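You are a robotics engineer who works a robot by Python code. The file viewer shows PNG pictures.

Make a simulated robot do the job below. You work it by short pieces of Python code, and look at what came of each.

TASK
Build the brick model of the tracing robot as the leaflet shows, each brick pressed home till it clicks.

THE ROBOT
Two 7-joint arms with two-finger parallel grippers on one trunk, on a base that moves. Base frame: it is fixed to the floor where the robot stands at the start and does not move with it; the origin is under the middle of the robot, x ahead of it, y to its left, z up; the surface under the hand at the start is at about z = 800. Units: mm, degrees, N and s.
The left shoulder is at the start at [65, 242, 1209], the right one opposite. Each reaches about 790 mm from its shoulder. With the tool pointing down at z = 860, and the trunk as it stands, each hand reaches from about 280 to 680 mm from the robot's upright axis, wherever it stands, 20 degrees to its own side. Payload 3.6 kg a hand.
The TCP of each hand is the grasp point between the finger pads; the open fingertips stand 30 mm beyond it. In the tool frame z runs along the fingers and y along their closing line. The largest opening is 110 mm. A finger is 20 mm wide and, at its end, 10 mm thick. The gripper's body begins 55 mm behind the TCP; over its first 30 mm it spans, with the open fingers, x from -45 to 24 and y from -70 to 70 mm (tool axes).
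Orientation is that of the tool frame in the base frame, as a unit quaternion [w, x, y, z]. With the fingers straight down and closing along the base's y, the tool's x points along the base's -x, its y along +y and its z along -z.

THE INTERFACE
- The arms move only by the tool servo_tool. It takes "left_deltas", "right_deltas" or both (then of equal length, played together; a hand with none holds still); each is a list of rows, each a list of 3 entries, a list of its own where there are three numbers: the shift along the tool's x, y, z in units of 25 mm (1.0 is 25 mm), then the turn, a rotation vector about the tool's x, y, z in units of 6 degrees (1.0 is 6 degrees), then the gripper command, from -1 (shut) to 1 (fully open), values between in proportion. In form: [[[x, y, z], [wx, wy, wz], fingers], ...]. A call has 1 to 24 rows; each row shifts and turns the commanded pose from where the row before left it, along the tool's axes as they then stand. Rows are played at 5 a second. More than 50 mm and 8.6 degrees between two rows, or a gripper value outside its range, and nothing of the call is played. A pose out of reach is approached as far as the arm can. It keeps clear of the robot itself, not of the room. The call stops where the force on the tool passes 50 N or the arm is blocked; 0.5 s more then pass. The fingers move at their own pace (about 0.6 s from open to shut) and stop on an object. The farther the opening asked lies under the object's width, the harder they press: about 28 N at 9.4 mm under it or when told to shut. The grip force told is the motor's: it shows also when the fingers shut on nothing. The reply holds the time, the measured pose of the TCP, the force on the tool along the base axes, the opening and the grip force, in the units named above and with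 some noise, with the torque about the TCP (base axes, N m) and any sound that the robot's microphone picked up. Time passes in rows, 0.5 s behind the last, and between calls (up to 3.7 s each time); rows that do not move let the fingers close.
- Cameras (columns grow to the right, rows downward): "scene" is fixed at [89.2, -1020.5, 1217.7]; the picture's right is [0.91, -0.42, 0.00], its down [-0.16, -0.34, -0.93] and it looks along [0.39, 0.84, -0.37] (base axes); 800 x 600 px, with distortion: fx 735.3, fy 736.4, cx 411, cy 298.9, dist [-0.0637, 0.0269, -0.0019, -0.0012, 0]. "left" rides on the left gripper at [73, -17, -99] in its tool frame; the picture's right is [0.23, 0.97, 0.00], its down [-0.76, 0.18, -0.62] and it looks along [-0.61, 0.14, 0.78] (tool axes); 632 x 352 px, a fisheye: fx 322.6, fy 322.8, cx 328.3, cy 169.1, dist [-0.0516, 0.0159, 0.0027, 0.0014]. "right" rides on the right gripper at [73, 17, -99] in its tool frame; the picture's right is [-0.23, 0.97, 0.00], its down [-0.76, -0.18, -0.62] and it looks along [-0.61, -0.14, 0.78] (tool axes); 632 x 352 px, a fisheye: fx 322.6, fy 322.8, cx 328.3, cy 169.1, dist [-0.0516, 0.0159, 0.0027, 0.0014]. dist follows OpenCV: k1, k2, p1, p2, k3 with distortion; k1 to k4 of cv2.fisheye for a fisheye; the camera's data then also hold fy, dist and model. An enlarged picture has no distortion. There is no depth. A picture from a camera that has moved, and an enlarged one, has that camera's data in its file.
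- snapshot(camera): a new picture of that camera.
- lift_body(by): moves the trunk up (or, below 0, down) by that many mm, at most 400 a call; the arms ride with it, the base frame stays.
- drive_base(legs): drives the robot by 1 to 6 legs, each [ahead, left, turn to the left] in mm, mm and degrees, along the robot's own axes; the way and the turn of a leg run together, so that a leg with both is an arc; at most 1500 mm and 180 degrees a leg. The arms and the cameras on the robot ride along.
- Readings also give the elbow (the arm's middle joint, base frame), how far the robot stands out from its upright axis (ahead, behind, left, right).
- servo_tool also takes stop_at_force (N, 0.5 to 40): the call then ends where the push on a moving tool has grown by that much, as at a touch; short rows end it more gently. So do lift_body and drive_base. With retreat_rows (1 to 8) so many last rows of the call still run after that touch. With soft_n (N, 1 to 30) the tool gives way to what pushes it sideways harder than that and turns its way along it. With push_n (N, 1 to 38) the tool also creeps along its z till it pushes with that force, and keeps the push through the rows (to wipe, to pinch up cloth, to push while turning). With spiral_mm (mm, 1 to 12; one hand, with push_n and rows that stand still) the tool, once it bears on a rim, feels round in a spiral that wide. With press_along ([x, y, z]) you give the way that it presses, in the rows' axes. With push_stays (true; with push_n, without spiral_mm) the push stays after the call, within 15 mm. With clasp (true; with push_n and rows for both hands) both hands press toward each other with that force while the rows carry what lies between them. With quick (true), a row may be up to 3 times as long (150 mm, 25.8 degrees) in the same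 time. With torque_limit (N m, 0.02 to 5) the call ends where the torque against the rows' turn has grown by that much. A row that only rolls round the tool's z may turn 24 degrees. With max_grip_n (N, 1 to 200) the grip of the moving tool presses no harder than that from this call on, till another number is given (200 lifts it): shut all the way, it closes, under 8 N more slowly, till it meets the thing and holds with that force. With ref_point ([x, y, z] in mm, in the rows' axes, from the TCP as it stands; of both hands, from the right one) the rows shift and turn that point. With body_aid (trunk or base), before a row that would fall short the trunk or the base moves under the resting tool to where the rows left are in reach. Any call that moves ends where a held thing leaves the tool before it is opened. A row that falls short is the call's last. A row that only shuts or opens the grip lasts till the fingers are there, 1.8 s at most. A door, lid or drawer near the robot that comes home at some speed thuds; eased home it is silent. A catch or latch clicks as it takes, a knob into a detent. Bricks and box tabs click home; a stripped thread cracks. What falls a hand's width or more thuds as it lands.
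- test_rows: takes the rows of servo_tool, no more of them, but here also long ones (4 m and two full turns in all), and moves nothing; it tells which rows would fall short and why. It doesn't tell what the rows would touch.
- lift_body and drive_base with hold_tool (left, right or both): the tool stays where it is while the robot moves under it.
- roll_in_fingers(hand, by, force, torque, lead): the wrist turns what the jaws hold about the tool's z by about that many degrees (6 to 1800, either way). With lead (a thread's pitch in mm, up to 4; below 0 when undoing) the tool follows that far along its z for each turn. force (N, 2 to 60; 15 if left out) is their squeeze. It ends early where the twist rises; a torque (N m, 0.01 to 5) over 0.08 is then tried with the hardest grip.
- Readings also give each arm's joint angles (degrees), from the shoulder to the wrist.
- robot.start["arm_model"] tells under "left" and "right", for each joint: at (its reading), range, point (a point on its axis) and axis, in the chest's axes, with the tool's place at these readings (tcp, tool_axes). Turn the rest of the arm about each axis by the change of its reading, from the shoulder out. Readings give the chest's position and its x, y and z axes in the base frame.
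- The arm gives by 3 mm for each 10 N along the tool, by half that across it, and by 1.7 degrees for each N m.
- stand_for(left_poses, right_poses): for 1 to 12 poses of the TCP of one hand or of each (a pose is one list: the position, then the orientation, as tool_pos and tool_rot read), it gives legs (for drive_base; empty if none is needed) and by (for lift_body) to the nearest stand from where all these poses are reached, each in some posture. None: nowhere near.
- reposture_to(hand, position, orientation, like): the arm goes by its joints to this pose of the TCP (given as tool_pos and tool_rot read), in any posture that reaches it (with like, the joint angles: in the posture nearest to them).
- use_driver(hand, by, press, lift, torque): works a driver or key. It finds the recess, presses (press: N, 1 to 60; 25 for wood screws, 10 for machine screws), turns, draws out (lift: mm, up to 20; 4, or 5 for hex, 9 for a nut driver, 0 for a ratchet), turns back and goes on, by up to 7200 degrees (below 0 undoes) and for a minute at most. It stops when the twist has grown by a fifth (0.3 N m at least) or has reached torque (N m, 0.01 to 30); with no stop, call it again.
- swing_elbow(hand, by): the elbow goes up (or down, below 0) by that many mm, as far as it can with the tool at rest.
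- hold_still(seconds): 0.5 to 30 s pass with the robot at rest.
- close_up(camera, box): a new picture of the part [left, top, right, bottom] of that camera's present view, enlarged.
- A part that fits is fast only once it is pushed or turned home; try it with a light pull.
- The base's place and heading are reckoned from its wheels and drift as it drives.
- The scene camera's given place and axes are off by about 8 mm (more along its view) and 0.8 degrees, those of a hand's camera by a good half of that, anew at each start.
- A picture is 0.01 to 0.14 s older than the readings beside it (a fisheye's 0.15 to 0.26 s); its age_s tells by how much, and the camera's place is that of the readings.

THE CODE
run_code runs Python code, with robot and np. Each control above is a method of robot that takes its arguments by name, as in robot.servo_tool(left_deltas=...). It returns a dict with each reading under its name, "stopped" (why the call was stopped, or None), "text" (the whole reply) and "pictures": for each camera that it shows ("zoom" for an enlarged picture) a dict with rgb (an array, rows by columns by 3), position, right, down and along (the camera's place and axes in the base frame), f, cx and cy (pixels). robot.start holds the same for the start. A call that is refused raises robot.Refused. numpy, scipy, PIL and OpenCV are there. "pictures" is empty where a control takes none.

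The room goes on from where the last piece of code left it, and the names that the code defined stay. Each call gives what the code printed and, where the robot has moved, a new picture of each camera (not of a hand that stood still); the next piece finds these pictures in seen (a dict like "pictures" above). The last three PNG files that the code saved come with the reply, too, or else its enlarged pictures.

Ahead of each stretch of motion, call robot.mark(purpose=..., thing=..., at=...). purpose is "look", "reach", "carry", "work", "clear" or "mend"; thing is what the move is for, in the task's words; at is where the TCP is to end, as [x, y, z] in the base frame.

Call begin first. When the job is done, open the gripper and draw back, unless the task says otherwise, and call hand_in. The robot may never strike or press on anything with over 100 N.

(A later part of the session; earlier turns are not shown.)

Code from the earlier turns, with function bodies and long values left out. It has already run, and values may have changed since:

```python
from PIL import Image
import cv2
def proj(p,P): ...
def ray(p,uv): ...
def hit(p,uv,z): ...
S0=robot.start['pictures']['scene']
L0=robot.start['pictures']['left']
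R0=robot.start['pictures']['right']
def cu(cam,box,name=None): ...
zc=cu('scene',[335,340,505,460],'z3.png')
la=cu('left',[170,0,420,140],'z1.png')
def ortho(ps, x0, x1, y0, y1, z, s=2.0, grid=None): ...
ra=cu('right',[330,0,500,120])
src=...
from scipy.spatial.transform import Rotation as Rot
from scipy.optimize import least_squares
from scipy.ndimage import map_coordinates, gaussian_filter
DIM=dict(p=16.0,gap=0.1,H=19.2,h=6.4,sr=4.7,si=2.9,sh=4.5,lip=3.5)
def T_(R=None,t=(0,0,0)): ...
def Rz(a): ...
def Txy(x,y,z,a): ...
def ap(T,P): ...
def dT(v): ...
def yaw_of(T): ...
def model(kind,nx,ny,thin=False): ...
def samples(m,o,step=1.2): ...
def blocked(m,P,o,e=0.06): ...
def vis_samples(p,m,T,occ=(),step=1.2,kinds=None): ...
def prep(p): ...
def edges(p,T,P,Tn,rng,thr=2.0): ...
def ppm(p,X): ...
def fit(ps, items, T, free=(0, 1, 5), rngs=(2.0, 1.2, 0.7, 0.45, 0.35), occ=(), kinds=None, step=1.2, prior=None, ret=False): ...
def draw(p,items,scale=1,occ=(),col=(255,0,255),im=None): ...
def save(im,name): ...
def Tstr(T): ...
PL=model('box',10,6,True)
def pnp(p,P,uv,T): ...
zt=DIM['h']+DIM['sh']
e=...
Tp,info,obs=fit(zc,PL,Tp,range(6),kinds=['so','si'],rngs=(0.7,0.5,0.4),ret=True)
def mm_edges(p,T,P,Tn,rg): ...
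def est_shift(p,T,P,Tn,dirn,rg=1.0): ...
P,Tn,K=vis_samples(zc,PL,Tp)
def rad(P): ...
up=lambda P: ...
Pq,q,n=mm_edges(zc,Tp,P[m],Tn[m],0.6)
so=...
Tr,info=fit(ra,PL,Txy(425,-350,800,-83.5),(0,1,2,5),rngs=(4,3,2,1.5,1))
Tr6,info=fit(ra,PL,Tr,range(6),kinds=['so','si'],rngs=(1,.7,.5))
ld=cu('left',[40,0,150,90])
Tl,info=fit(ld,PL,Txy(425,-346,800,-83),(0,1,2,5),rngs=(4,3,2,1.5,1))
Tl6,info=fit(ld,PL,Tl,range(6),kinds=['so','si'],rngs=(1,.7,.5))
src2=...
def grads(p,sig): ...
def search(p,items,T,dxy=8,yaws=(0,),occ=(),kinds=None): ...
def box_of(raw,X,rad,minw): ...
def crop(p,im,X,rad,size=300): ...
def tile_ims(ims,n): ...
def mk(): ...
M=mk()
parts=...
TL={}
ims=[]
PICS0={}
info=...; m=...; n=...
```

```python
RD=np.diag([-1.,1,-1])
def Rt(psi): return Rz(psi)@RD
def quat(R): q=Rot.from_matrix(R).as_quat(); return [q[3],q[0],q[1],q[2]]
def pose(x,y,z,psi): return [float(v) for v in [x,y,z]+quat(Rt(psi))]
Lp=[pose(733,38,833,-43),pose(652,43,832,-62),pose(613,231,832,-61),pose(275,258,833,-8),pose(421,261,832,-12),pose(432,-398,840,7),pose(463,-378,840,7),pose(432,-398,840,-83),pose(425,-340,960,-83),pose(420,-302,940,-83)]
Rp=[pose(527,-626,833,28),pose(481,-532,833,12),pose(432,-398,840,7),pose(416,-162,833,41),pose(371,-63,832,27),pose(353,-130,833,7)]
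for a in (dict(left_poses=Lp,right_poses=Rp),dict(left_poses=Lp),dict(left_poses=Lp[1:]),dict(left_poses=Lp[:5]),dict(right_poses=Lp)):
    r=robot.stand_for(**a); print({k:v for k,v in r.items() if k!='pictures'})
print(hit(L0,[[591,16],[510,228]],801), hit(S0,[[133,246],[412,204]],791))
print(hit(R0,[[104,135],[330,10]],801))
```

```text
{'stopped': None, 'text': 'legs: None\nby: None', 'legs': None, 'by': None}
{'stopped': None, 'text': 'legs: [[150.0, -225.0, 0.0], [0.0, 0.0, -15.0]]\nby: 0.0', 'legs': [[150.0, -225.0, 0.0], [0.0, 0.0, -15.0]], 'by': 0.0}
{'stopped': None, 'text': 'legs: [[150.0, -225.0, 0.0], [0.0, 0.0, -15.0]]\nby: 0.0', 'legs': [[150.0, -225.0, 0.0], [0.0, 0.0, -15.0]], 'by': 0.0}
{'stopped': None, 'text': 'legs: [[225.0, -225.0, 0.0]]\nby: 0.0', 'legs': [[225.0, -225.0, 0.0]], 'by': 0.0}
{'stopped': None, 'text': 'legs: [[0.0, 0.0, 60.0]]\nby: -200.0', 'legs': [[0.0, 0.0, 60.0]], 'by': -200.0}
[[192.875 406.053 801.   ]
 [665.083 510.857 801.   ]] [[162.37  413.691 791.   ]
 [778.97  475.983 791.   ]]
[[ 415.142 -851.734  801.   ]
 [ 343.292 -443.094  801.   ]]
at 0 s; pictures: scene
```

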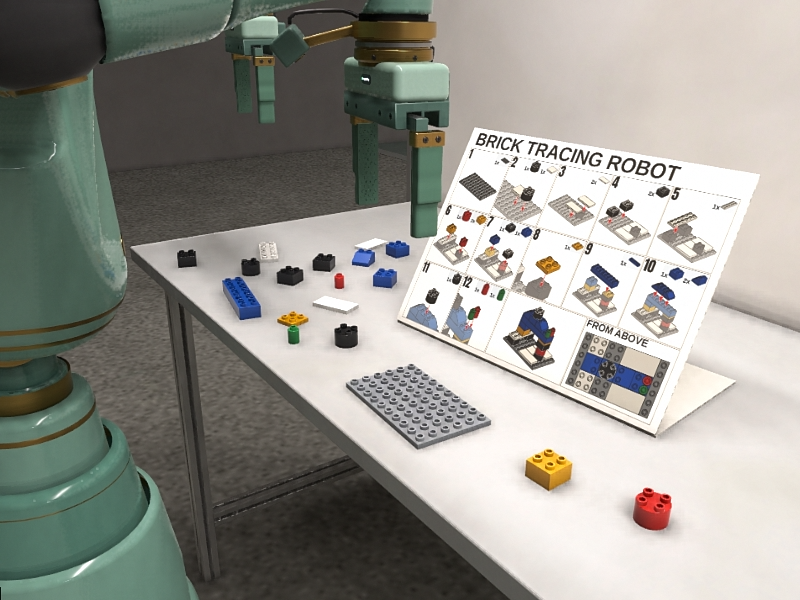

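```python
for uv in [(95,80),(120,230),(128,280),(110,315),(62,355),(72,375),(105,425),(130,455),(165,515),(195,595)]:
    d=ray(S0,[uv])[0]; o=S0['position']; t=-(o[:2]@d[:2])/(d[:2]@d[:2]); X=o+t*d; print(uv,np.round(X), round(np.hypot(*X[:2])))
def cur(r,h):
    q=r[h+'_tool_rot']; return T_(Rot.from_quat([q[1],q[2],q[3],q[0]]).as_matrix(),r[h+'_tool_pos'])
def row(T0,T1,g):
    D=np.linalg.inv(T0)@T1; return [[float(v) for v in D[:3,3]/25],[float(v) for v in np.degrees(Rot.from_matrix(D[:3,:3]).as_rotvec())/6],float(g)]
def TT(x,y,z,psi): return T_(Rt(psi),(x,y,z))
T0=cur(robot.start,'left')
for p in [(600,40,833,-40),(620,231,833,-61),(652,43,832,-62),(275,258,833,-8),(432,-150,840,7),(432,-200,840,7),(432,-200,840,-83),(432,-200,840,97),(200,450,833,0),(250,-100,840,0)]:
    r=robot.test_rows(left_deltas=[row(T0,TT(*p),0)]); print(p,r['text'])
```

```text
(95, 80) [ 124.   -4. 1134.] 124
(120, 230) [128.  -5. 940.] 128
(128, 280) [128.  -5. 868.] 128
(110, 315) [ 98.  -1. 820.] 98
(62, 355) [ 28.   2. 771.] 28
(72, 375) [ 35.   2. 738.] 35
(105, 425) [ 66.   2. 650.] 66
(130, 455) [ 92.  -0. 592.] 92
(165, 515) [128.  -5. 473.] 128
(195, 595) [154. -10. 301.] 154
(600, 40, 833, -40) every row is in reach
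(620, 231, 833, -61) every row is in reach
(652, 43, 832, -62) left hand would fall short: row 1 (row 1: the arm is stretched; short by 53.0 mm and 8.0 degrees; the last pose is in reach with the trunk moved by -200.0 mm; with body_aid the robot looks for a place from which the rows are in reach)
(275, 258, 833, -8) every row is in reach
(432, -150, 840, 7) every row is in reach
(432, -200, 840, 7) left hand would fall short: row 1 (row 1: joint 2 at its end (1 is at the shoulder); short by 38.0 mm and 1.0 degrees; the last pose is in reach with the trunk moved by -200.0 mm; with body_aid the robot looks for a place from which the rows are in reach)
(432, -200, 840, -83) left hand would fall short: row 1 (row 1: joint 2 at its end (1 is at the shoulder); short by 40.0 mm and 9.0 degrees; the last pose is in reach with the trunk moved by -200.0 mm; with body_aid the robot looks for a place from which the rows are in reach)
(432, -200, 840, 97) left hand would fall short: row 1 (row 1: joint 2, 7 at its end (1 is at the shoulder); short by 83.0 mm and 23.0 degrees; the last pose is in reach with the trunk moved by -200.0 mm; with body_aid the robot looks for a place from which the rows are in reach)
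(200, 450, 833, 0) left hand would fall short: row 1 (row 1: joint 4 at its end (1 is at the shoulder); short by 348.0 mm and 0.0 degrees; another posture of the arm reaches the last pose; with body_aid the robot looks for a place from which the rows are in reach)
(250, -100, 840, 0) every row is in reach
at 0 s; pictures: scene
```

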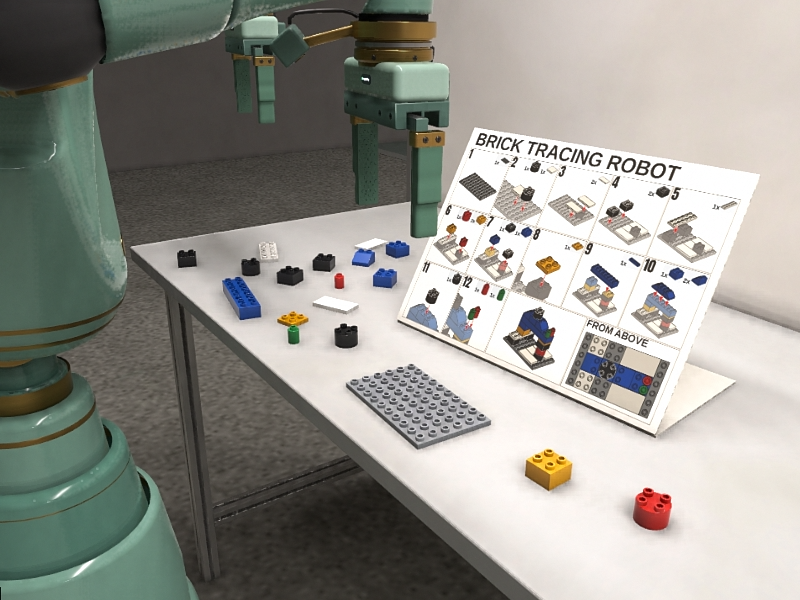

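```python
def test_seq(h,T0,Ts,W=np.eye(4)):
    rows=[]; Tc=T0
    for T in Ts:
        T=np.linalg.inv(W)@T; rows.append(row(Tc,T,0)); Tc=T
    return robot.test_rows(**{h+'_deltas':rows})['text']
B0=Txy(1.6,-2.2,0,0.1)
picks=dict(kround1=(416,-162,41.3),tile22=(652,43,-62),tileA=(447,-32,34.4),tileB=(613,231,-61),k1=(275,258,-8.4),k2=(416,102,40),k3=(489,144,53.9),wplate=(421,261,77.5),bl1=(555,30,49.8),bl2=(637,165,13.9),oplate=(371,-63,27),long=(319,36,-90.8),sl1=(561,143,45.5),sl2=(733,38,-43),kround2=(366,168,3.3),green=(353,-130,7),red=(481,46,7))
for stand in [(95,-225,-12),(85,-215,-17),(110,-230,-5)]:
    W=Txy(stand[0],stand[1],0,stand[2]); print('STAND',stand)
    for n,(x,y,a) in picks.items():
        pa=-83.2 if n in('tile22','long','sl1','sl2','bl2') else 6.8
        t=test_seq('left',T0,[TT(410,-160,900,30),TT(x,y,900,a),TT(x,y,832,a),TT(x,y,900,a),TT(420,-120,920,(a+pa)/2),TT(430,-360,960,pa),TT(463,-400,835,pa)],W)
        if 'every' not in t: print(' ',n,t[:330])
    print(' right',test_seq('right',cur(robot.start,'right'),[TT(527,-626,900,28),TT(527,-626,833,28),TT(432,-398,900,7),TT(432,-398,855,7),TT(481,-532,900,12),TT(481,-532,833,12),TT(420,-302,900,7),TT(420,-302,860,7)],W))
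f1=cu('left',[170,75,235,140],'z1.png'); f2=cu('left',[415,125,480,190],'z2.png')
```

```text
STAND (95, -225, -12)
  kround1 left hand would fall short: row 2, 3, 4 (row 2: joint 7 at its end (1 is at the shoulder); short by 4.0 mm and 9.0 degrees; another posture of the arm reaches the last pose; with body_aid the robot looks for a place from which the rows are in reach)
  k1 left hand would fall short: row 2, 3, 4, 5 (row 2: joint 4 at its end (1 is at the shoulder); short by 382.0 mm and 34.0 degrees; another posture of the arm reaches the last pose; with body_aid the robot looks for a place from which the rows are in reach)
  k2 left hand would fall short: row 2, 5 (row 2: joint 4 at its end (1 is at the shoulder); short by 152.0 mm and 6.0 degrees; another posture of the arm reaches the last pose; with body_aid the robot looks for a place from which the rows are in reach)
  wplate left hand would fall short: row 2, 5 (row 2: joint 4 at its end (1 is at the shoulder); short by 304.0 mm and 35.0 degrees; another posture of the arm reaches the last pose; with body_aid the robot looks for a place from which the rows are in reach)
  oplate left hand would fall short: row 2, 3, 4, 5 (row 2: joint 4 at its end (1 is at the shoulder); short by 51.0 mm and 1.0 degrees; another posture of the arm reaches the last pose; with body_aid the robot looks for a place from which the rows are in reach)
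  long left hand would fall short: row 2, 3, 4, 5 (row 2: joint 4 at its end (1 is at the shoulder); short by 164.0 mm and 92.0 degrees; another posture of the arm reaches the last pose; with body_aid the robot looks for a place from which the rows are in reach)
  kround2 left hand would fall short: row 2, 3, 4, 5 (row 2: joint 4 at its end (1 is at the shoulder); short by 259.0 mm and 21.0 degrees; another posture of the arm reaches the last pose; with body_aid the robot looks for a place from which the rows are in reach)
  green left hand would fall short: row 2, 4 (row 2: joint 4 at its end (1 is at the shoulder); short by 19.0 mm and 7.0 degrees; another posture of the arm reaches the last pose; with body_aid the robot looks for a place from which the rows are in reach)
 right right hand would fall short: row 7, 8 (row 7: the arm would meet the other arm; short by 98.0 mm and 2.0 degrees; the last pose is in reach with the trunk moved by 50.0 mm; with body_aid the robot looks for a place from which the rows are in reach)
STAND (85, -215, -17)
  kround1 left hand would fall short: row 2, 3, 4, 5 (row 2: joint 7 at its end (1 is at the shoulder); short by 6.0 mm and 12.0 degrees; another posture of the arm reaches the last pose; with body_aid the robot looks for a place from which the rows are in reach)
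  k1 left hand would fall short: row 2, 3, 4, 5 (row 2: joint 4 at its end (1 is at the shoulder); short by 391.0 mm and 34.0 degrees; another posture of the arm reaches the last pose; with body_aid the robot looks for a place from which the rows are in reach)
  k2 left hand would fall short: row 2, 5, 6 (row 2: joint 4 at its end (1 is at the shoulder); short by 186.0 mm and 7.0 degrees; another posture of the arm reaches the last pose; with body_aid the robot looks for a place from which the rows are in reach)
  wplate left hand would fall short: row 2, 5, 6 (row 2: joint 7 at its end (1 is at the shoulder); short by 419.0 mm and 47.0 degrees; another posture of the arm reaches the last pose; with body_aid the robot looks for a place from which the rows are in reach)
  oplate left hand would fall short: row 2, 3, 4, 5 (row 2: joint 4, 7 at its end (1 is at the shoulder); short by 59.0 mm and 2.0 degrees; another posture of the arm reaches the last pose; with body_aid the robot looks for a place from which the rows are in reach)
  long left hand would fall short: row 2, 3, 4, 5 (row 2: joint 4 at its end (1 is at the shoulder); short by 174.0 mm and 97.0 degrees; another posture of the arm reaches the last pose; with body_aid the robot looks for a place from which the rows are in reach)
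  kround2 left hand would fall short: row 2, 3, 4, 5 (row 2: joint 4 at its end (1 is at the shoulder); short by 272.0 mm and 22.0 degrees; another posture of the arm reaches the last pose; with body_aid the robot looks for a place from which the rows are in reach)
  green left hand would fall short: row 2, 4, 5 (row 2: joint 4 at its end (1 is at the shoulder); short by 27.0 mm and 9.0 degrees; another posture of the arm reaches the last pose; with body_aid the robot looks for a place from which the rows are in reach)
 right right hand would fall short: row 3, 4, 7, 8 (row 3: the arm would meet the other arm; short by 14.0 mm and 1.0 degrees; another posture of the arm reaches the last pose; with body_aid the robot looks for a place from which the rows are in reach)
STAND (110, -230, -5)
  kround1 left hand would fall short: row 2, 3, 4 (row 2: joint 7 at its end (1 is at the shoulder); short by 3.0 mm and 5.0 degrees; another posture of the arm reaches the last pose; with body_aid the robot looks for a place from which the rows are in reach)
  k1 left hand would fall short: row 2, 3, 4, 5 (row 2: joint 4 at its end (1 is at the shoulder); short by 361.0 mm and 32.0 degrees; another posture of the arm reaches the last pose; with body_aid the robot looks for a place from which the rows are in reach)
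  oplate left hand would fall short: row 2, 4 (row 2: joint 4 at its end (1 is at the shoulder); short by 30.0 mm and 1.0 degrees; another posture of the arm reaches the last pose; with body_aid the robot looks for a place from which the rows are in reach)
  long left hand would fall short: row 2, 3, 4, 5 (row 2: joint 4 at its end (1 is at the shoulder); short by 146.0 mm and 80.0 degrees; another posture of the arm reaches the last pose; with body_aid the robot looks for a place from which the rows are in reach)
  kround2 left hand would fall short: row 2, 3, 5, 6, 7 (row 2: joint 4 at its end (1 is at the shoulder); short by 224.0 mm and 18.0 degrees; another posture of the arm reaches the last pose; with body_aid the robot looks for a place from which the rows are in reach)
  green left hand would fall short: row 2, 3, 4 (row 2: the arm would meet the robot's body; short by 32.0 mm and 12.0 degrees; another posture of the arm reaches the last pose; with body_aid the robot looks for a place from which the rows are in reach)
 right right hand would fall short: row 7, 8 (row 7: the arm would meet the other arm; short by 67.0 mm and 1.0 degrees; the last pose is in reach with the trunk moved by 50.0 mm; with body_aid the robot looks for a place from which the rows are in reach)
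at 0 s; pictures: scene, z1.png, z2.png
```

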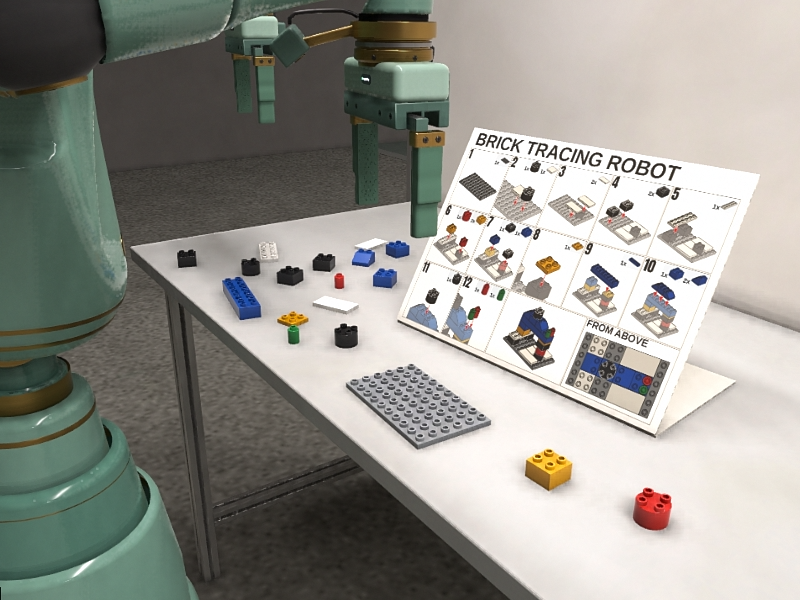

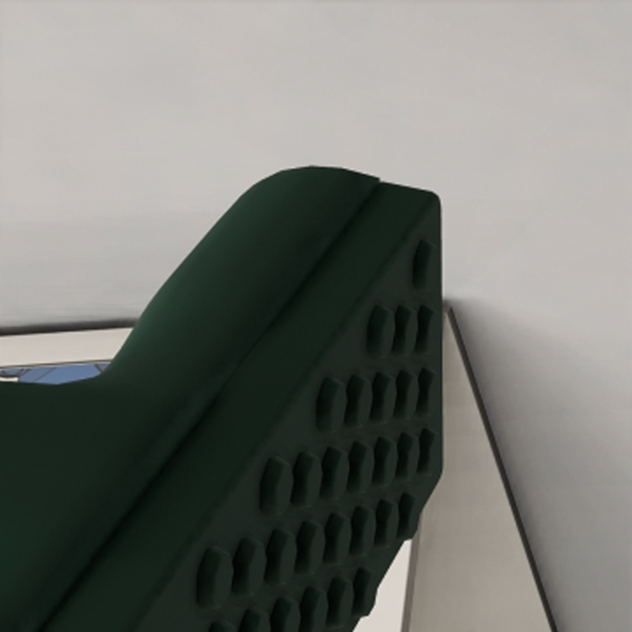

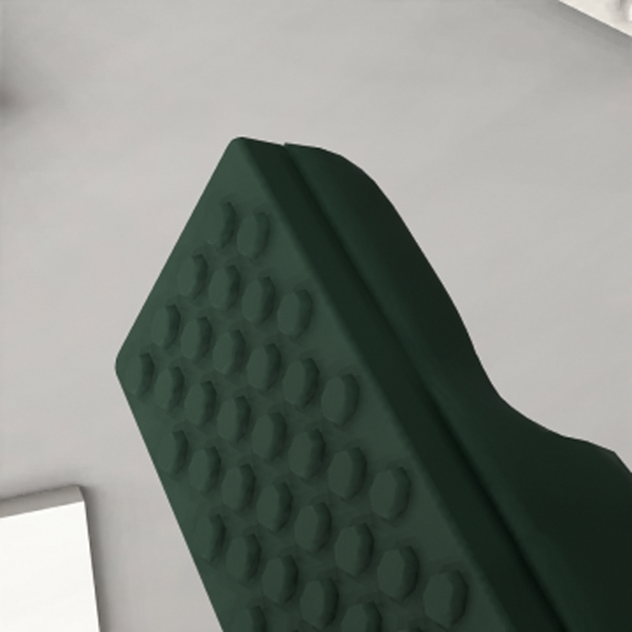

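```python
picks.update(kround1=(416,-162,-48.7),k2=(416,102,-50),k3=(489,144,-36))
def stand_from_S(sx,sy,hd):
    c=np.array([sx,sy])-Rz(hd)[:2,:2]@[63,242]; return Txy(c[0],c[1],0,hd)
def chk(W,names):
    print('STAND',Tstr(W))
    for n in names:
        x,y,a=picks[n]; pa=-83.2 if n in('tile22','long','sl1','sl2','bl2') else 6.8; zz=960 if n in('long','sl1','sl2','bl2','kround2','green','red','oplate','bl1') else 880
        t=test_seq('left',T0,[TT(430,-360,zz,6.8),TT(420,-120,900,(a+6.8)/2),TT(x,y,878,a),TT(x,y,830,a),TT(x,y,878,a),TT(420,-120,900,(a+pa)/2),TT(430,-360,zz,pa),TT(468,-400,835,pa)],W)
        if 'every' not in t: print(' ',n,t[:200])
A=['kround1','tile22','tileA','tileB','k1','k2','k3','wplate','bl1','oplate','long','kround2','green','red','bl2','sl1']
for s in [(110,10,-15),(118,-10,-12),(105,0,-8),(125,5,-12)]: chk(stand_from_S(*s),A)
for s in [(185,10,-12),(190,-10,-12)]: chk(stand_from_S(*s),['bl2','sl1','sl2','kround2','green','red'])
```

```text
STAND xyz [ -13.49 -207.45    0.  ] yaw -15.00 tilt 0.00 0.00
STAND xyz [   6.06 -233.61    0.  ] yaw -12.00 tilt 0.00 0.00
STAND xyz [   8.93 -230.88    0.  ] yaw -8.00 tilt 0.00 0.00
STAND xyz [  13.06 -218.61    0.  ] yaw -12.00 tilt 0.00 0.00
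  long left hand would fall short: row 3 (row 3: joint 4 at its end (1 is at the shoulder); short by 7.0 mm and 2.0 degrees; another posture of the arm reaches the last pose; with body_aid the robot looks fo
STAND xyz [  73.06 -213.61    0.  ] yaw -12.00 tilt 0.00 0.00
STAND xyz [  78.06 -233.61    0.  ] yaw -12.00 tilt 0.00 0.00
at 0 s; pictures: scene
```

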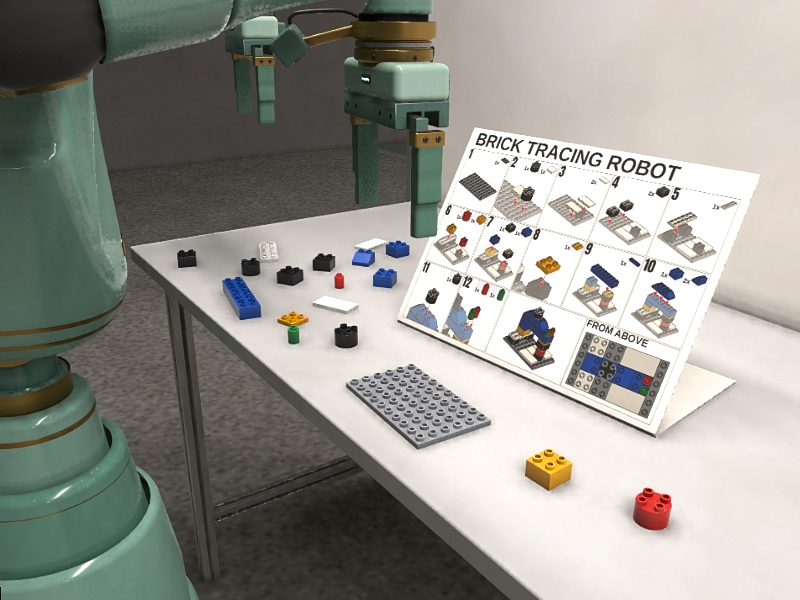

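```python
def camT(p): 
    R=np.array([p['right'],p['down'],p['along']]).T; u,_,vt=np.linalg.svd(R); return T_(u@vt,p['position'])
def with_cam(p,T):
    prep(p); q=dict(p); q.update(position=T[:3,3].copy(),right=T[:3,0].copy(),down=T[:3,1].copy(),along=T[:3,2].copy()); return q
print(robot.start['left_tool_rot'],robot.start['left_tool_pos'],robot.start['left_opening'])
NOM={h:np.linalg.inv(cur(robot.start,h))@camT(robot.start['pictures'][h]) for h in('left','right')}
print(NOM)
g1=cu('right',[180,120,245,185]); g2=cu('right',[430,72,495,137])
ims=[]
for h,zs in(('left',(f1,f2)),('right',(g1,g2))):
    for z in zs:
        zz=with_cam(z,NOM[h]); im=z['rgb'].copy(); im=(255*(im/255.)**0.6).astype(np.uint8)
        for s in(-55,55):
            uv=proj(zz,[[10,s,0],[10,s,30],[-10,s,30],[-10,s,0]]); cv2.polylines(im,[np.int32(uv*16)],False,(255,0,255),1,cv2.LINE_AA,4)
        ims.append(im)
save(tile_ims(ims,2),'z1.png')
```

```text
[0.0, 0.0, 1.0, 0.0] [348.0, 10.5, 1112.0] 110.1
{'left': array([[  0.23 ,  -0.761,  -0.606,  73.3  ],
       [  0.973,   0.179,   0.144, -16.7  ],
       [ -0.001,  -0.623,   0.782, -99.6  ],
       [  0.   ,   0.   ,   0.   ,   1.   ]]), 'right': array([[ -0.227,  -0.761,  -0.607,  75.265],
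       [  0.974,  -0.178,  -0.14 ,  17.653],
       [ -0.001,  -0.623,   0.782, -98.735],
       [  0.   ,   0.   ,   0.   ,   1.   ]])}
at 0 s; pictures: z1.png
```

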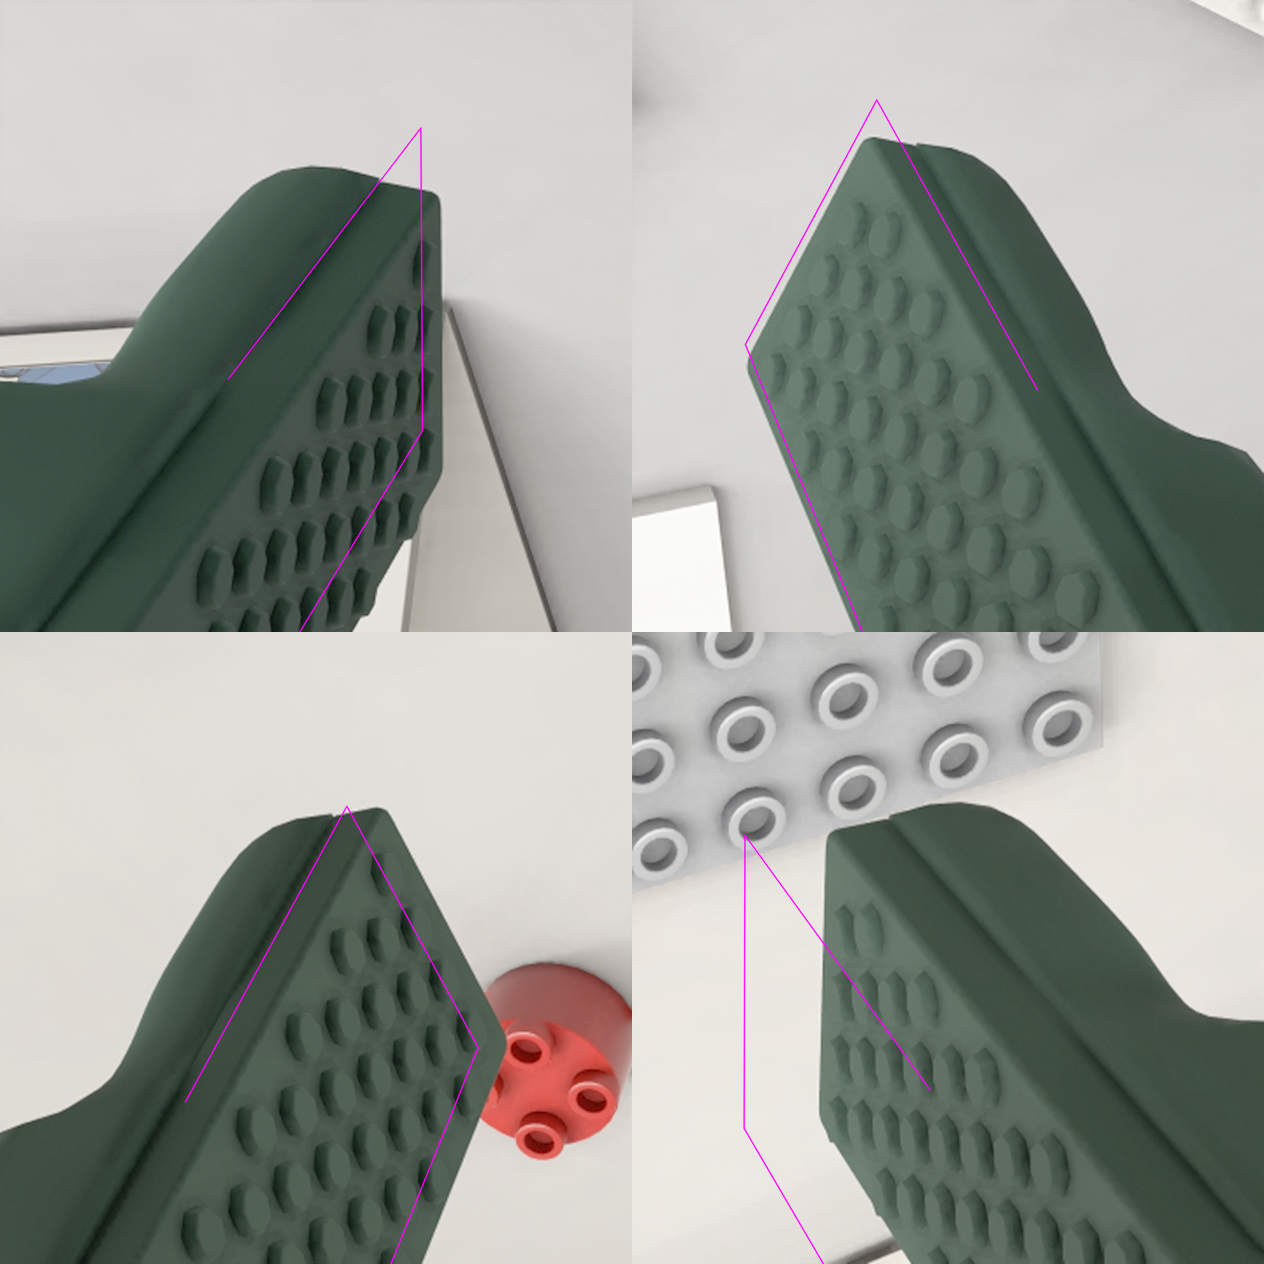

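```python
FING={'left':[(f1,(441,194),(443,474),-1),(f2,(236,135),(113,368),1)],'right':[(g1,(385,173),(508,412),-1),(g2,(195,198),(187,487),1)]}
def fing_res(h,X,w=10,zt=30):
    r=[]
    for z,a,b,s in FING[h]:
        r.append((proj(with_cam(z,X),[[w,55*s,zt],[-w,55*s,zt]])-[a,b]).ravel())
    return np.concatenate(r)
HE={}
for h in NOM:
    so=least_squares(lambda v:np.r_[fing_res(h,NOM[h]@dT(v),v[6])/2,v[:3]/3,v[3:6]/0.3,(v[6]-10)/0.5],[0,0,0,0,0,0,10.]); HE[h]=NOM[h]@dT(so.x); print(h,so.x,so.fun[:8]*2,HE[h][:3,3])
# start views kept for the calibration
PICS0['long','left']=la; PICS0['green','left']=la; PICS0['plate','right']=ra
robot.mark(purpose='reach',thing='black round brick (step 2): stand between the plate and the loose bricks',at=[416,-162,836])
r=robot.drive_base(legs=[[26,-227,-9]]); print(r['text'])
```

```text
left [-0.181 -2.209 -2.36   0.019 -0.144  0.48   9.632] [-0.133 -1.642  0.267  0.972 -0.392  1.541  0.281 -0.832] [  76.371  -17.611 -100.069]
right [-3.366  0.008  3.34   0.07   0.003 -0.12   9.612] [-1.318  0.672  1.524 -0.808 -0.124 -0.154 -0.051  0.244] [ 73.993  13.904 -96.125]
clock: 2.3
left_tool_pos: [349.8, -282.6, 1112.2]
left_tool_rot: [0.001, 0.081, 0.997, 0.001]
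left_contact_force: [0.3, 0.3, 0.1]
left_wrist_torque: [0.01, 0.03, -0.02]
left_opening: 110.1
left_gripper_force: 0.0
left_joint angles: [119.3, 16.0, -93.7, 113.9, 141.7, -101.0, 127.4]
left_elbow: [402.0, 4.1, 1323.5]
right_tool_pos: [281.9, -734.7, 1080.4]
right_tool_rot: [-0.001, 0.081, 0.997, 0.0]
right_contact_force: [0.2, 0.1, 0.1]
right_wrist_torque: [-0.01, 0.01, 0.0]
right_opening: 110.0
right_gripper_force: 0.2
right_joint angles: [42.5, 92.0, -24.3, 118.4, 139.0, -122.6, 70.2]
right_elbow: [1.8, -795.5, 1225.3]
trunk travel left (down, up): [-325.0, 438.0]
robot x, y, heading: [5.3, -237.2, -9.3]
stands out: [426.0, 297.0, 354.0, 619.0]
chest position: [50.6, -243.5, 1211.3]
chest axes: [[0.9788, -0.1614, -0.1263], [0.1628, 0.9867, 0.0009], [0.1245, -0.0215, 0.992]]
at 2 s; pictures: scene, right, left
```

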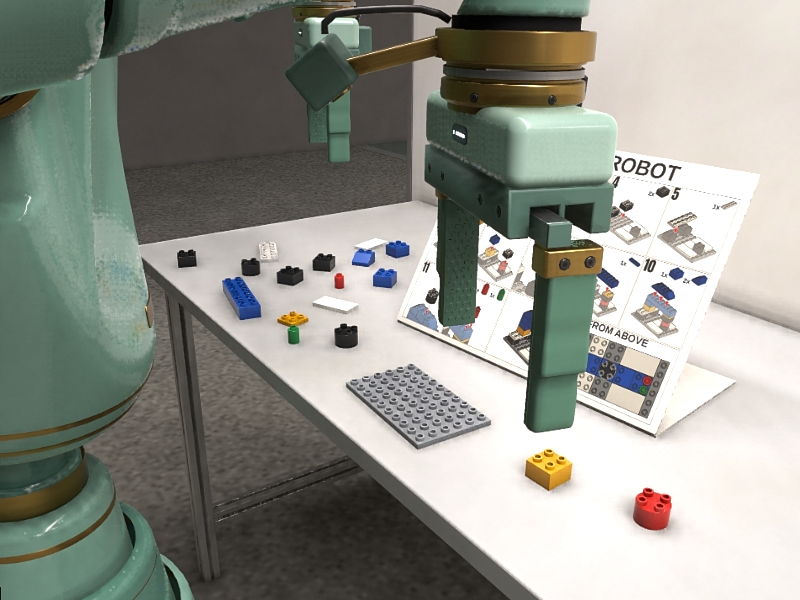

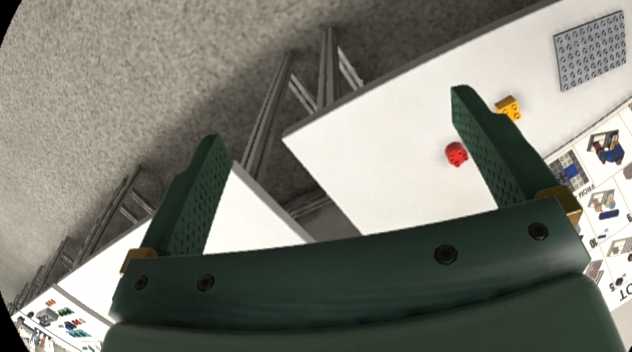

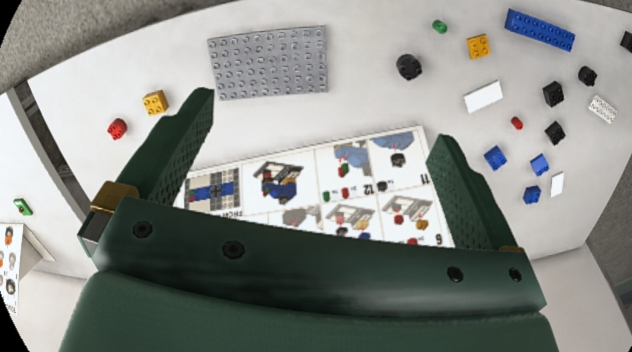

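```python
for h in NOM:
    N=np.linalg.inv(cur(r,h))@camT(seen[h]); print(h,N[:3,3],np.degrees(Rot.from_matrix((np.linalg.inv(NOM[h])@N)[:3,:3]).as_rotvec()))
for i in range(3):
    s=robot.snapshot(camera='left'); p=s['pictures']['left']; print(p['position'],p['along'],p['right'],s['text'][:200], [k for k in s.keys()])
z=cu('left',[200,10,340,120]); print(z['position'],z['along'],z['f'],z['age_s'])
```

```text
left [ 72.439 -17.946 -99.572] [ 0.131 -0.119  0.111]
right [ 76.295  16.719 -98.051] [-0.06  -0.117  0.024]
[ 275.2 -288.8 1211.6] [ 0.622  0.043 -0.782] [-0.067  0.998  0.002] taken ['stopped', 'text', 'taken', 'pictures']
[ 275.2 -288.8 1211.6] [ 0.622  0.043 -0.782] [-0.067  0.998  0.002] taken ['stopped', 'text', 'taken', 'pictures']
[ 275.2 -288.8 1211.6] [ 0.622  0.043 -0.782] [-0.067  0.998  0.002] taken ['stopped', 'text', 'taken', 'pictures']
[ 275.2 -288.8 1211.6] [ 0.622  0.043 -0.782] 1232.2 0.204
at 2 s; pictures: 212_zoom.png
```

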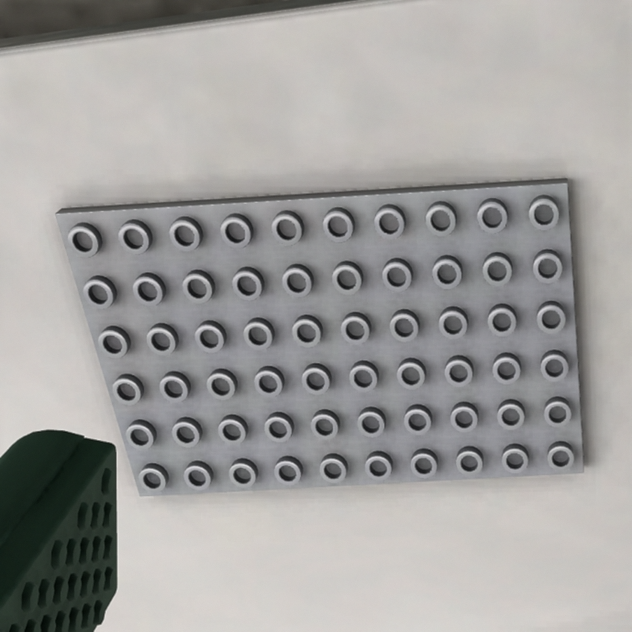

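```python
src3=r'''
def logT(E): return np.r_[E[:3,3],np.degrees(Rot.from_matrix(E[:3,:3]).as_rotvec())]
def truecam(p,h): return with_cam(p,camT(p)@CE[h])     # CE: correction of the given camera pose
def measure(p,items,T,free=(0,1,2,5),**k):
    # pose of the object in the camera, with its information matrix
    T,info,obs=fit(p,items,T,free,ret=True,**k)
    def res(v): return np.concatenate([((proj(pp,ap(T@dT(v),P))-q)*n).sum(1) for pp,P,q,n,s,K,_ in obs if len(P)])
    sc=np.concatenate([np.full(len(P),s) for pp,P,q,n,s,K,_ in obs if len(P)])
    r0=res(np.zeros(6)); J=np.stack([(res(np.eye(6)[i]*1e-3)-r0)/1e-3 for i in range(6)],1)
    sg=np.hypot(0.7,0.03*sc); w=1/sg/np.sqrt(1+(r0/np.maximum(1.0,0.12*sc))**2)*np.sqrt(min(1,(12+len(r0)/40)/len(r0)))
    Q,Rr=np.linalg.qr(J*w[:,None]); b=Q.T@(r0*w)
    pp=p if isinstance(p,dict) else p[0]
    return T,info,dict(C=np.linalg.inv(camT(pp))@T,R=Rr,b=b)
'''
exec(src3); open('vis.py','a').write(src3)
CE={h:np.linalg.inv(NOM[h])@HE[h] for h in NOM}
OBS=[]; VIEWS={}
def add_view(key,h,p,epoch,tool=None): VIEWS[key]=dict(h=h,G=camT(p),epoch=epoch,tool=tool)
add_view('L0','left',L0,0,cur(robot.start,'left')); add_view('R0','right',R0,0,cur(robot.start,'right'))
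add_view('L1','left',seen['left'],1,cur(r,'left')); add_view('R1','right',seen['right'],1,cur(r,'right'))
def ysr(k,wide=6): return (0,) if k=='r11' else np.arange(-wide,wide+.1,1.5)
for (n,h),z in PICS0.items():
    if n in('sl2','rround'): continue
    k=parts[n][0]; zt=truecam(z,h); T=search(zt,M[k],TL[n],8,ysr(k,1.5)); T,info,o=measure(zt,M[k],T,(0,1,2) if k=='r11' else (0,1,2,5),rngs=(1.2,.8,.6,.5))
    o.update(n=n,v='L0' if h=='left' else 'R0'); OBS.append(o); print(n,h,Tstr(T),round(info['inl'],2))
ims=[]
for h,v,names in(('left','L1',['plate','kround1','green','oplate','tileA','long','k2','k3','bl1','red','sl1','bl2','tileB','orange','rround','kround2']),('right','R1',['plate','rround'])):
    for n in names:
        k=parts[n][0]; m=M[k]; rad_=max(m['a'],m['b'])+16; z=cu(h,box_of(seen[h],TL[n][:3,3]+[0,0,10],rad_,50)); zt=truecam(z,h)
        T=search(zt,m,TL[n],12,ysr(k,3)); T,info,o=measure(zt,m,T,(0,1,2) if k=='r11' else (0,1,2,5),rngs=(1.2,.8,.6,.5)); o.update(n=n,v=v); OBS.append(o); print(n,v,Tstr(T),round(info['inl'],2))
        ims.append(crop(zt,draw(zt,[(m,T)],2),T[:3,3]+[0,0,10],rad_,240))
save(tile_ims(ims,6),'z1.png')
```

```text
plate left xyz [ 423.99 -354.33  799.23] yaw -83.42 tilt 0.00 0.00 0.54
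kround1 left xyz [ 413.97 -165.93  793.87] yaw 41.01 tilt 0.00 0.00 0.73
kround2 left xyz [366.58 172.09 792.83] yaw 2.88 tilt 0.00 0.00 0.76
tile22 left xyz [651.88  40.98 797.75] yaw 27.28 tilt 0.00 0.00 0.72
tileA left xyz [445.49 -33.7  796.72] yaw -56.07 tilt 0.00 0.00 0.76
tileB left xyz [614.44 231.13 797.84] yaw 28.26 tilt 0.00 0.00 0.68
k1 left xyz [274.12 265.55 792.52] yaw -8.55 tilt 0.00 0.00 0.77
k2 left xyz [415.41 102.88 795.48] yaw 39.47 tilt 0.00 0.00 0.83
k3 left xyz [490.33 145.89 794.49] yaw 53.34 tilt 0.00 0.00 0.85
wplate left xyz [421.77 263.99 795.98] yaw 77.41 tilt 0.00 0.00 0.85
oplate left xyz [369.14 -64.39 794.67] yaw 26.62 tilt 0.00 0.00 0.86
long left xyz [317.07  37.03 796.22] yaw 88.73 tilt 0.00 0.00 0.46
bl1 left xyz [557.02  28.63 793.68] yaw 49.10 tilt 0.00 0.00 0.92
bl2 left xyz [641.81 165.6  794.54] yaw 13.36 tilt 0.00 0.00 0.87
sl1 left xyz [564.85 144.05 793.84] yaw -135.27 tilt 0.00 0.00 0.76
green left xyz [ 350.4  -133.03  791.39] yaw 0.00 tilt 0.00 0.00 0.69
red left xyz [483.99  45.84 790.12] yaw 0.00 tilt 0.00 0.00 0.83
orange right xyz [ 483.43 -536.74  795.11] yaw 12.34 tilt 0.00 0.00 0.92
plate right xyz [ 425.76 -353.86  798.55] yaw -83.32 tilt 0.00 0.00 0.76
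plate L1 xyz [ 422.51 -359.89  797.84] yaw -83.55 tilt 0.00 0.00 0.79
kround1 L1 xyz [ 412.79 -168.52  793.47] yaw 40.84 tilt 0.00 0.00 0.87
green L1 xyz [ 349.34 -133.66  791.08] yaw 0.00 tilt 0.00 0.00 0.79
oplate L1 xyz [368.32 -67.42 794.31] yaw 26.45 tilt 0.00 0.00 0.94
tileA L1 xyz [445.01 -37.8  795.63] yaw -56.27 tilt 0.00 0.00 0.77
long L1 xyz [316.67  32.83 795.3 ] yaw 88.50 tilt 0.00 0.00 0.62
k2 L1 xyz [416.35 101.62 792.33] yaw 39.54 tilt 0.00 0.00 0.75
k3 L1 xyz [490.64 142.88 793.6 ] yaw 53.17 tilt 0.00 0.00 0.8
bl1 L1 xyz [556.01  25.19 794.05] yaw 48.88 tilt 0.00 0.00 0.87
red L1 xyz [484.69  47.12 787.74] yaw 0.00 tilt 0.00 0.00 0.88
sl1 L1 xyz [565.07 141.24 793.16] yaw -135.78 tilt 0.00 0.00 0.77
bl2 L1 xyz [643.38 163.72 792.64] yaw 13.27 tilt 0.00 0.00 0.91
tileB L1 xyz [616.78 228.81 794.83] yaw 28.02 tilt 0.00 0.00 0.66
orange L1 xyz [ 479.45 -544.54  794.02] yaw 12.23 tilt 0.00 0.00 0.91
rround L1 xyz [ 527.02 -639.91  793.  ] yaw 27.76 tilt 0.00 0.00 0.8
kround2 L1 xyz [367.16 172.65 790.11] yaw 2.70 tilt 0.00 0.00 0.66
plate R1 xyz [ 424.42 -358.72  797.47] yaw -83.49 tilt 0.00 0.00 0.58
rround R1 xyz [ 529.4  -633.22  793.52] yaw 27.89 tilt 0.00 0.00 0.81
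at 2 s; pictures: z1.png
```

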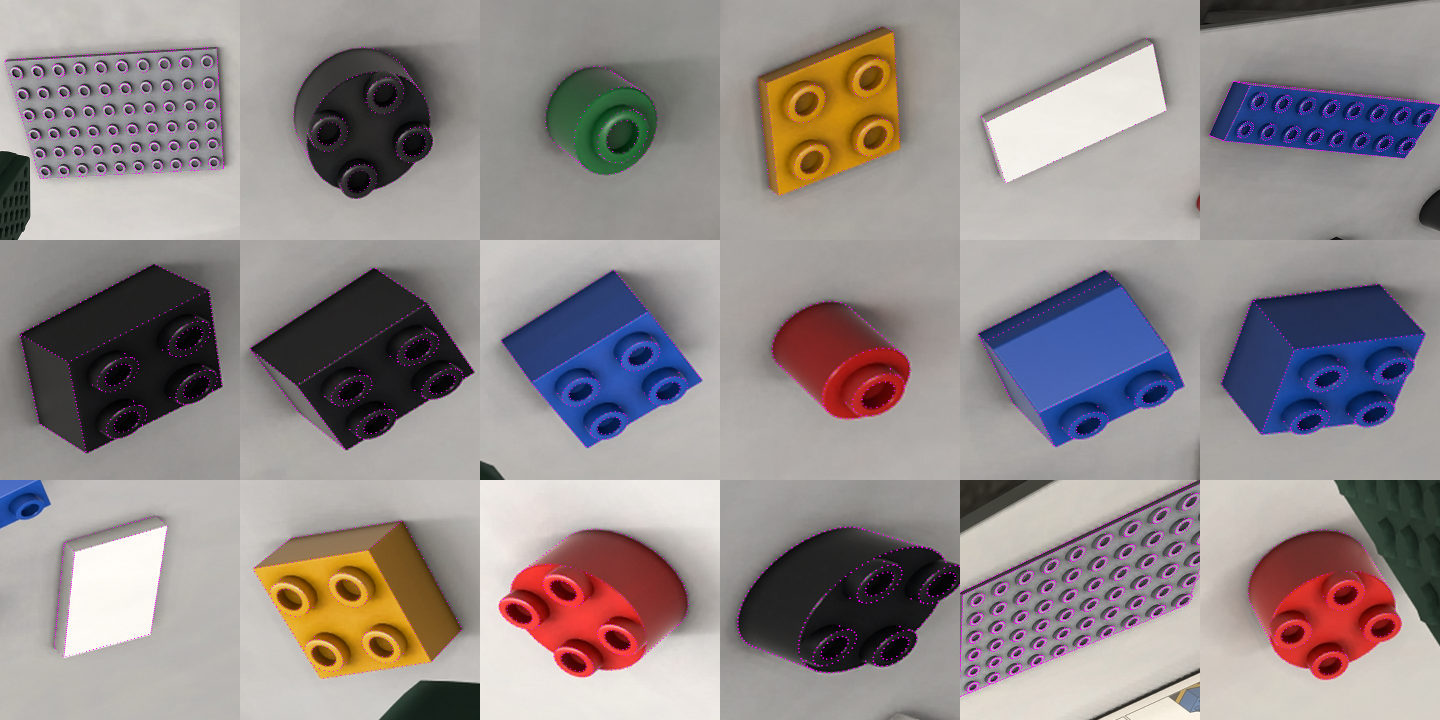

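```python
src4=r'''
def psi_of(T): return np.degrees(np.arctan2(-T[1,0],-T[0,0]))
def wrap(a): return (a+180)%360-180
def gcmd(w): return float(np.clip(w/55-1,-1,1))
def plan(T0,wps,g0,g1=None,v=42.,w=8.0,rad=45.,gspan=(0.1,0.6),acc=14.,Rfix=None):
    # wps: (x,y,z,psi) ; rounded corners, eased speed; returns poses and finger values
    g1=g0 if g1 is None else g1
    p0=np.r_[T0[:3,3],psi_of(T0)]; P=[p0]+[np.array(q,float) for q in wps]
    k=360*np.round((P[1][3]-p0[3])/360) if abs(P[1][3]-p0[3])>200 else 0
    P[0]=P[0]+[0,0,0,k]
    pts=[P[0]]
    for i in range(1,len(P)-1):
        a,b,c=P[i-1],P[i],P[i+1]; la=max(np.linalg.norm((b-a)[:3]),1e-6); lc=max(np.linalg.norm((c-b)[:3]),1e-6)
        A=b+(a-b)*min(rad/la,0.5); C=b+(c-b)*min(rad/lc,0.5)
        pts+=[(1-t)**2*A+2*t*(1-t)*b+t*t*C for t in np.linspace(0,1,12)]
    pts=np.array(pts+[P[-1]]); d=np.diff(pts,axis=0); cost=np.maximum(np.linalg.norm(d[:,:3],axis=1),np.abs(d[:,3])*v/w)+1e-9; s=np.r_[0,np.cumsum(cost)]; L=s[-1]
    n=1
    while True:
        i=np.arange(n); sp=np.minimum(v,acc*np.minimum(i+0.7,n-i-0.4))
        if sp.sum()>=L: break
        n+=1
    ss=np.cumsum(sp)/sp.sum()*L; Q=np.stack([np.interp(ss,s,pts[:,j]) for j in range(4)],1)
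    E0=Rot.from_matrix(Rt(p0[3]).T@T0[:3,:3]).as_rotvec(); E1=np.zeros(3) if Rfix is None else np.radians(Rfix)
    Ts=[T_(Rt(q[3])@Rot.from_rotvec(E0+(E1-E0)*min(1,(j+1)/n*1.3)).as_matrix(),q[:3]) for j,q in enumerate(Q)]
    f=np.clip(((np.arange(n)+1)/n-gspan[0])/(gspan[1]-gspan[0]),0,1)
    return Ts,list(g0+(g1-g0)*f)
def rows_of(T0,Ts,gs):
    out=[]
    for T,g in zip(Ts,gs): out.append(row(T0,T,g)); T0=T
    return out
def brief(r,h):
    T=cur(r,h); E=Rot.from_matrix(Rt(psi_of(T)).T@T[:3,:3]).as_rotvec()
    keys=[k for k in r if k not in robot.start and k not in('pictures',)]
    return 't=%.1f %s pos %s psi %.2f lean %s F %s Tq %s open %.1f grip %.1f stop=%s %s\n   joints %s elbow %s'%(r['clock'],h,r[h+'_tool_pos'],psi_of(T),np.round(np.degrees(E[:2]),2),r[h+'_contact_force'],r[h+'_wrist_torque'],r[h+'_opening'],r[h+'_gripper_force'],r['stopped'],{k:r[k] for k in keys},r[h+'_joint angles'],r[h+'_elbow'])
LOG=[]
def play(h,Ts,gs,test=True,**k):
    global LAST
    rows=rows_of(CMD[h],Ts,gs)
    if test:
        st=max(1,int(np.ceil(len(Ts)/24))); sub=Ts[::-1][::st][::-1]
        t=robot.test_rows(**{h+'_deltas':rows_of(CMD[h],sub,[0]*len(sub))})['text']
        if 'every row' not in t: raise RuntimeError(t)
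    nch=int(np.ceil(len(rows)/24)); sz=int(np.ceil(len(rows)/nch))
    for i in range(0,len(rows),sz):
        r=robot.servo_tool(**{h+'_deltas':rows[i:i+sz]},**k); LAST=r; j=min(i+sz,len(rows))-1; CMD[h]=Ts[j]; GR[h]=gs[j]
        LOG.append((h,CMD[h].copy(),{a:b for a,b in r.items() if a!='pictures'},{c:camT(p) for c,p in r['pictures'].items()}))
        if r['stopped']: CMD[h]=cur(r,h); break
    print(brief(r,h)); return r
def go(h,wps,wid=None,still=0,opt={},**k):
    Ts,gs=plan(CMD[h],wps,GR[h],None if wid is None else gcmd(wid),**k)
    return play(h,Ts+[Ts[-1]]*still,gs+[gs[-1]]*still,**opt)
'''
exec(src4); open('vis.py','a').write(src4)
CMD={h:cur(r,h) for h in NOM}; GR={'left':1.0,'right':1.0}
robot.mark(purpose='reach',thing='black round brick',at=[413,-169,835])
r=go('left',[(405,-183,930,-45),(413,-169,876,-49.1)],wid=58,still=1)
print(r['text'])
```

```text
t=4.9 left pos [413.3, -167.6, 874.9] psi -49.03 lean [0.05 0.1 ] F [-0.1, 0.6, -0.4] Tq [-0.04, 0.04, 0.02] open 57.4 grip 0.1 stop=None {"left joints allow a turn about the tool's z of": [240.0, -100.0]}
   joints [79.5, 37.2, -97.0, 115.1, 98.5, -96.2, 69.9] elbow [383.9, 111.3, 1125.2]
clock: 4.9
left_tool_pos: [413.3, -167.6, 874.9]
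left_tool_rot: [-0.001, 0.415, 0.91, 0.0]
left_contact_force: [-0.1, 0.6, -0.4]
left_wrist_torque: [-0.04, 0.04, 0.02]
left_opening: 57.4
left_gripper_force: 0.1
left_joint angles: [79.5, 37.2, -97.0, 115.1, 98.5, -96.2, 69.9]
left_elbow: [383.9, 111.3, 1125.2]
right_tool_pos: [281.6, -733.5, 1080.1]
right_tool_rot: [-0.001, 0.081, 0.997, -0.001]
right_contact_force: [-1.0, -0.4, 1.1]
right_wrist_torque: [-0.01, 0.01, -0.01]
right_opening: 110.0
right_gripper_force: 0.0
right_joint angles: [42.5, 92.0, -24.3, 118.4, 139.1, -122.7, 70.2]
right_elbow: [1.8, -795.5, 1225.3]
left joints allow a turn about the tool's z of: [240.0, -100.0]
trunk travel left (down, up): [-325.0, 438.0]
robot x, y, heading: [5.3, -236.8, -9.3]
stands out: [447.0, 297.0, 471.0, 618.0]
chest position: [49.7, -242.4, 1211.4]
chest axes: [[0.9788, -0.1612, -0.1267], [0.1625, 0.9867, 0.0001], [0.125, -0.0207, 0.9919]]
at 5 s; pictures: scene, left
```

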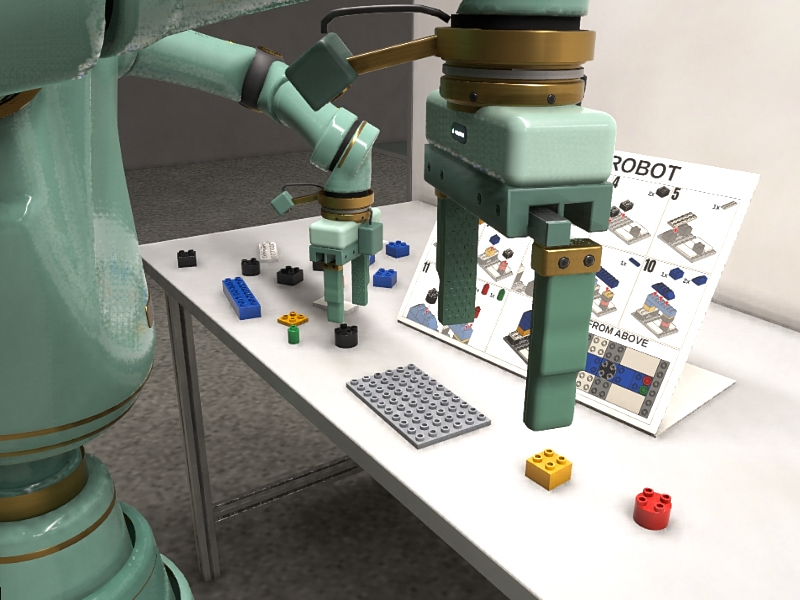

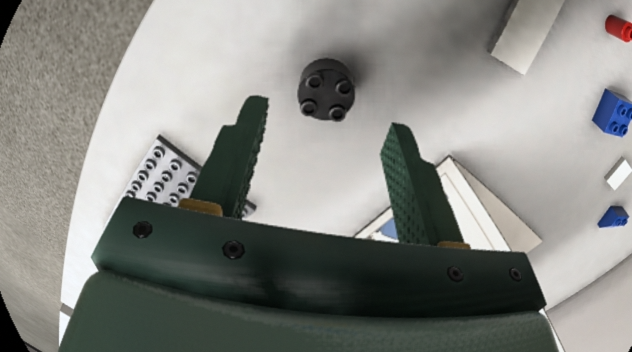

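```python
print(np.linalg.inv(cur(r,'left'))@camT(seen['left']), np.linalg.inv(CMD['left'])@camT(seen['left']))
add_view('L2','left',seen['left'],1,cur(r,'left'))
PO={n:T.copy() for n,T in TL.items()}
for o in OBS:
    if o['v']=='L1': PO[o['n']]=VIEWS['L1']['G']@CE['left']@o['C']
ims=[]; Z2={}
for n in ['kround1','bl1','tile22','sl2','red','tileA']:
    k=parts[n][0]; m=M[k]; rad_=max(m['a'],m['b'])+12; z=cu('left',box_of(seen['left'],PO[n][:3,3]+[0,0,10],rad_,50)); zt=truecam(z,'left'); Z2[n]=z
    T=search(zt,m,PO[n],12,ysr(k,3)); T,info,o=measure(zt,m,T,(0,1,2) if k=='r11' else (0,1,2,5),rngs=(1.2,.8,.6,.5,.35)); o.update(n=n,v='L2'); OBS.append(o); print(n,Tstr(T),info,z['f'])
    ims.append(crop(zt,draw(zt,[(m,T)],2),T[:3,3]+[0,0,10],rad_*1.2,520))
save(tile_ims(ims,3),'z1.png')
```

```text
[[  0.227  -0.76   -0.609  73.691]
 [  0.974   0.178   0.141 -17.171]
 [  0.001  -0.625   0.781 -99.652]
 [  0.      0.      0.      1.   ]] [[  0.228  -0.761  -0.607  74.351]
 [  0.974   0.179   0.141 -16.034]
 [  0.001  -0.623   0.782 -98.7  ]
 [  0.      0.      0.      1.   ]]
kround1 xyz [ 410.77 -167.48  795.72] yaw 40.94 tilt 0.00 -0.00 {'n': 297, 'tot': 308, 'med': 0.07875211834715268, 'inl': 0.8636363636363636} 1919.4
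bl1 xyz [554.02  26.64 794.46] yaw 48.86 tilt 0.00 -0.00 {'n': 337, 'tot': 338, 'med': 0.05271897248033288, 'inl': 0.9792899408284024} 1168.1
tile22 xyz [650.56  38.29 795.65] yaw 27.16 tilt 0.00 0.00 {'n': 134, 'tot': 134, 'med': 0.043610604022936414, 'inl': 0.917910447761194} 1467.4
sl2 xyz [736.54  34.34 793.4 ] yaw -43.01 tilt 0.00 0.00 {'n': 228, 'tot': 246, 'med': 0.0664661647652208, 'inl': 0.8821138211382114} 1340.8
red xyz [480.09  44.18 793.66] yaw -0.00 tilt 0.00 -0.00 {'n': 125, 'tot': 126, 'med': 0.06482374084171705, 'inl': 0.9126984126984127} 1000.4
tileA xyz [443.19 -36.1  796.09] yaw -56.17 tilt 0.00 -0.00 {'n': 208, 'tot': 210, 'med': 0.051260988368034756, 'inl': 0.9761904761904762} 671.7
at 5 s; pictures: z1.png
```

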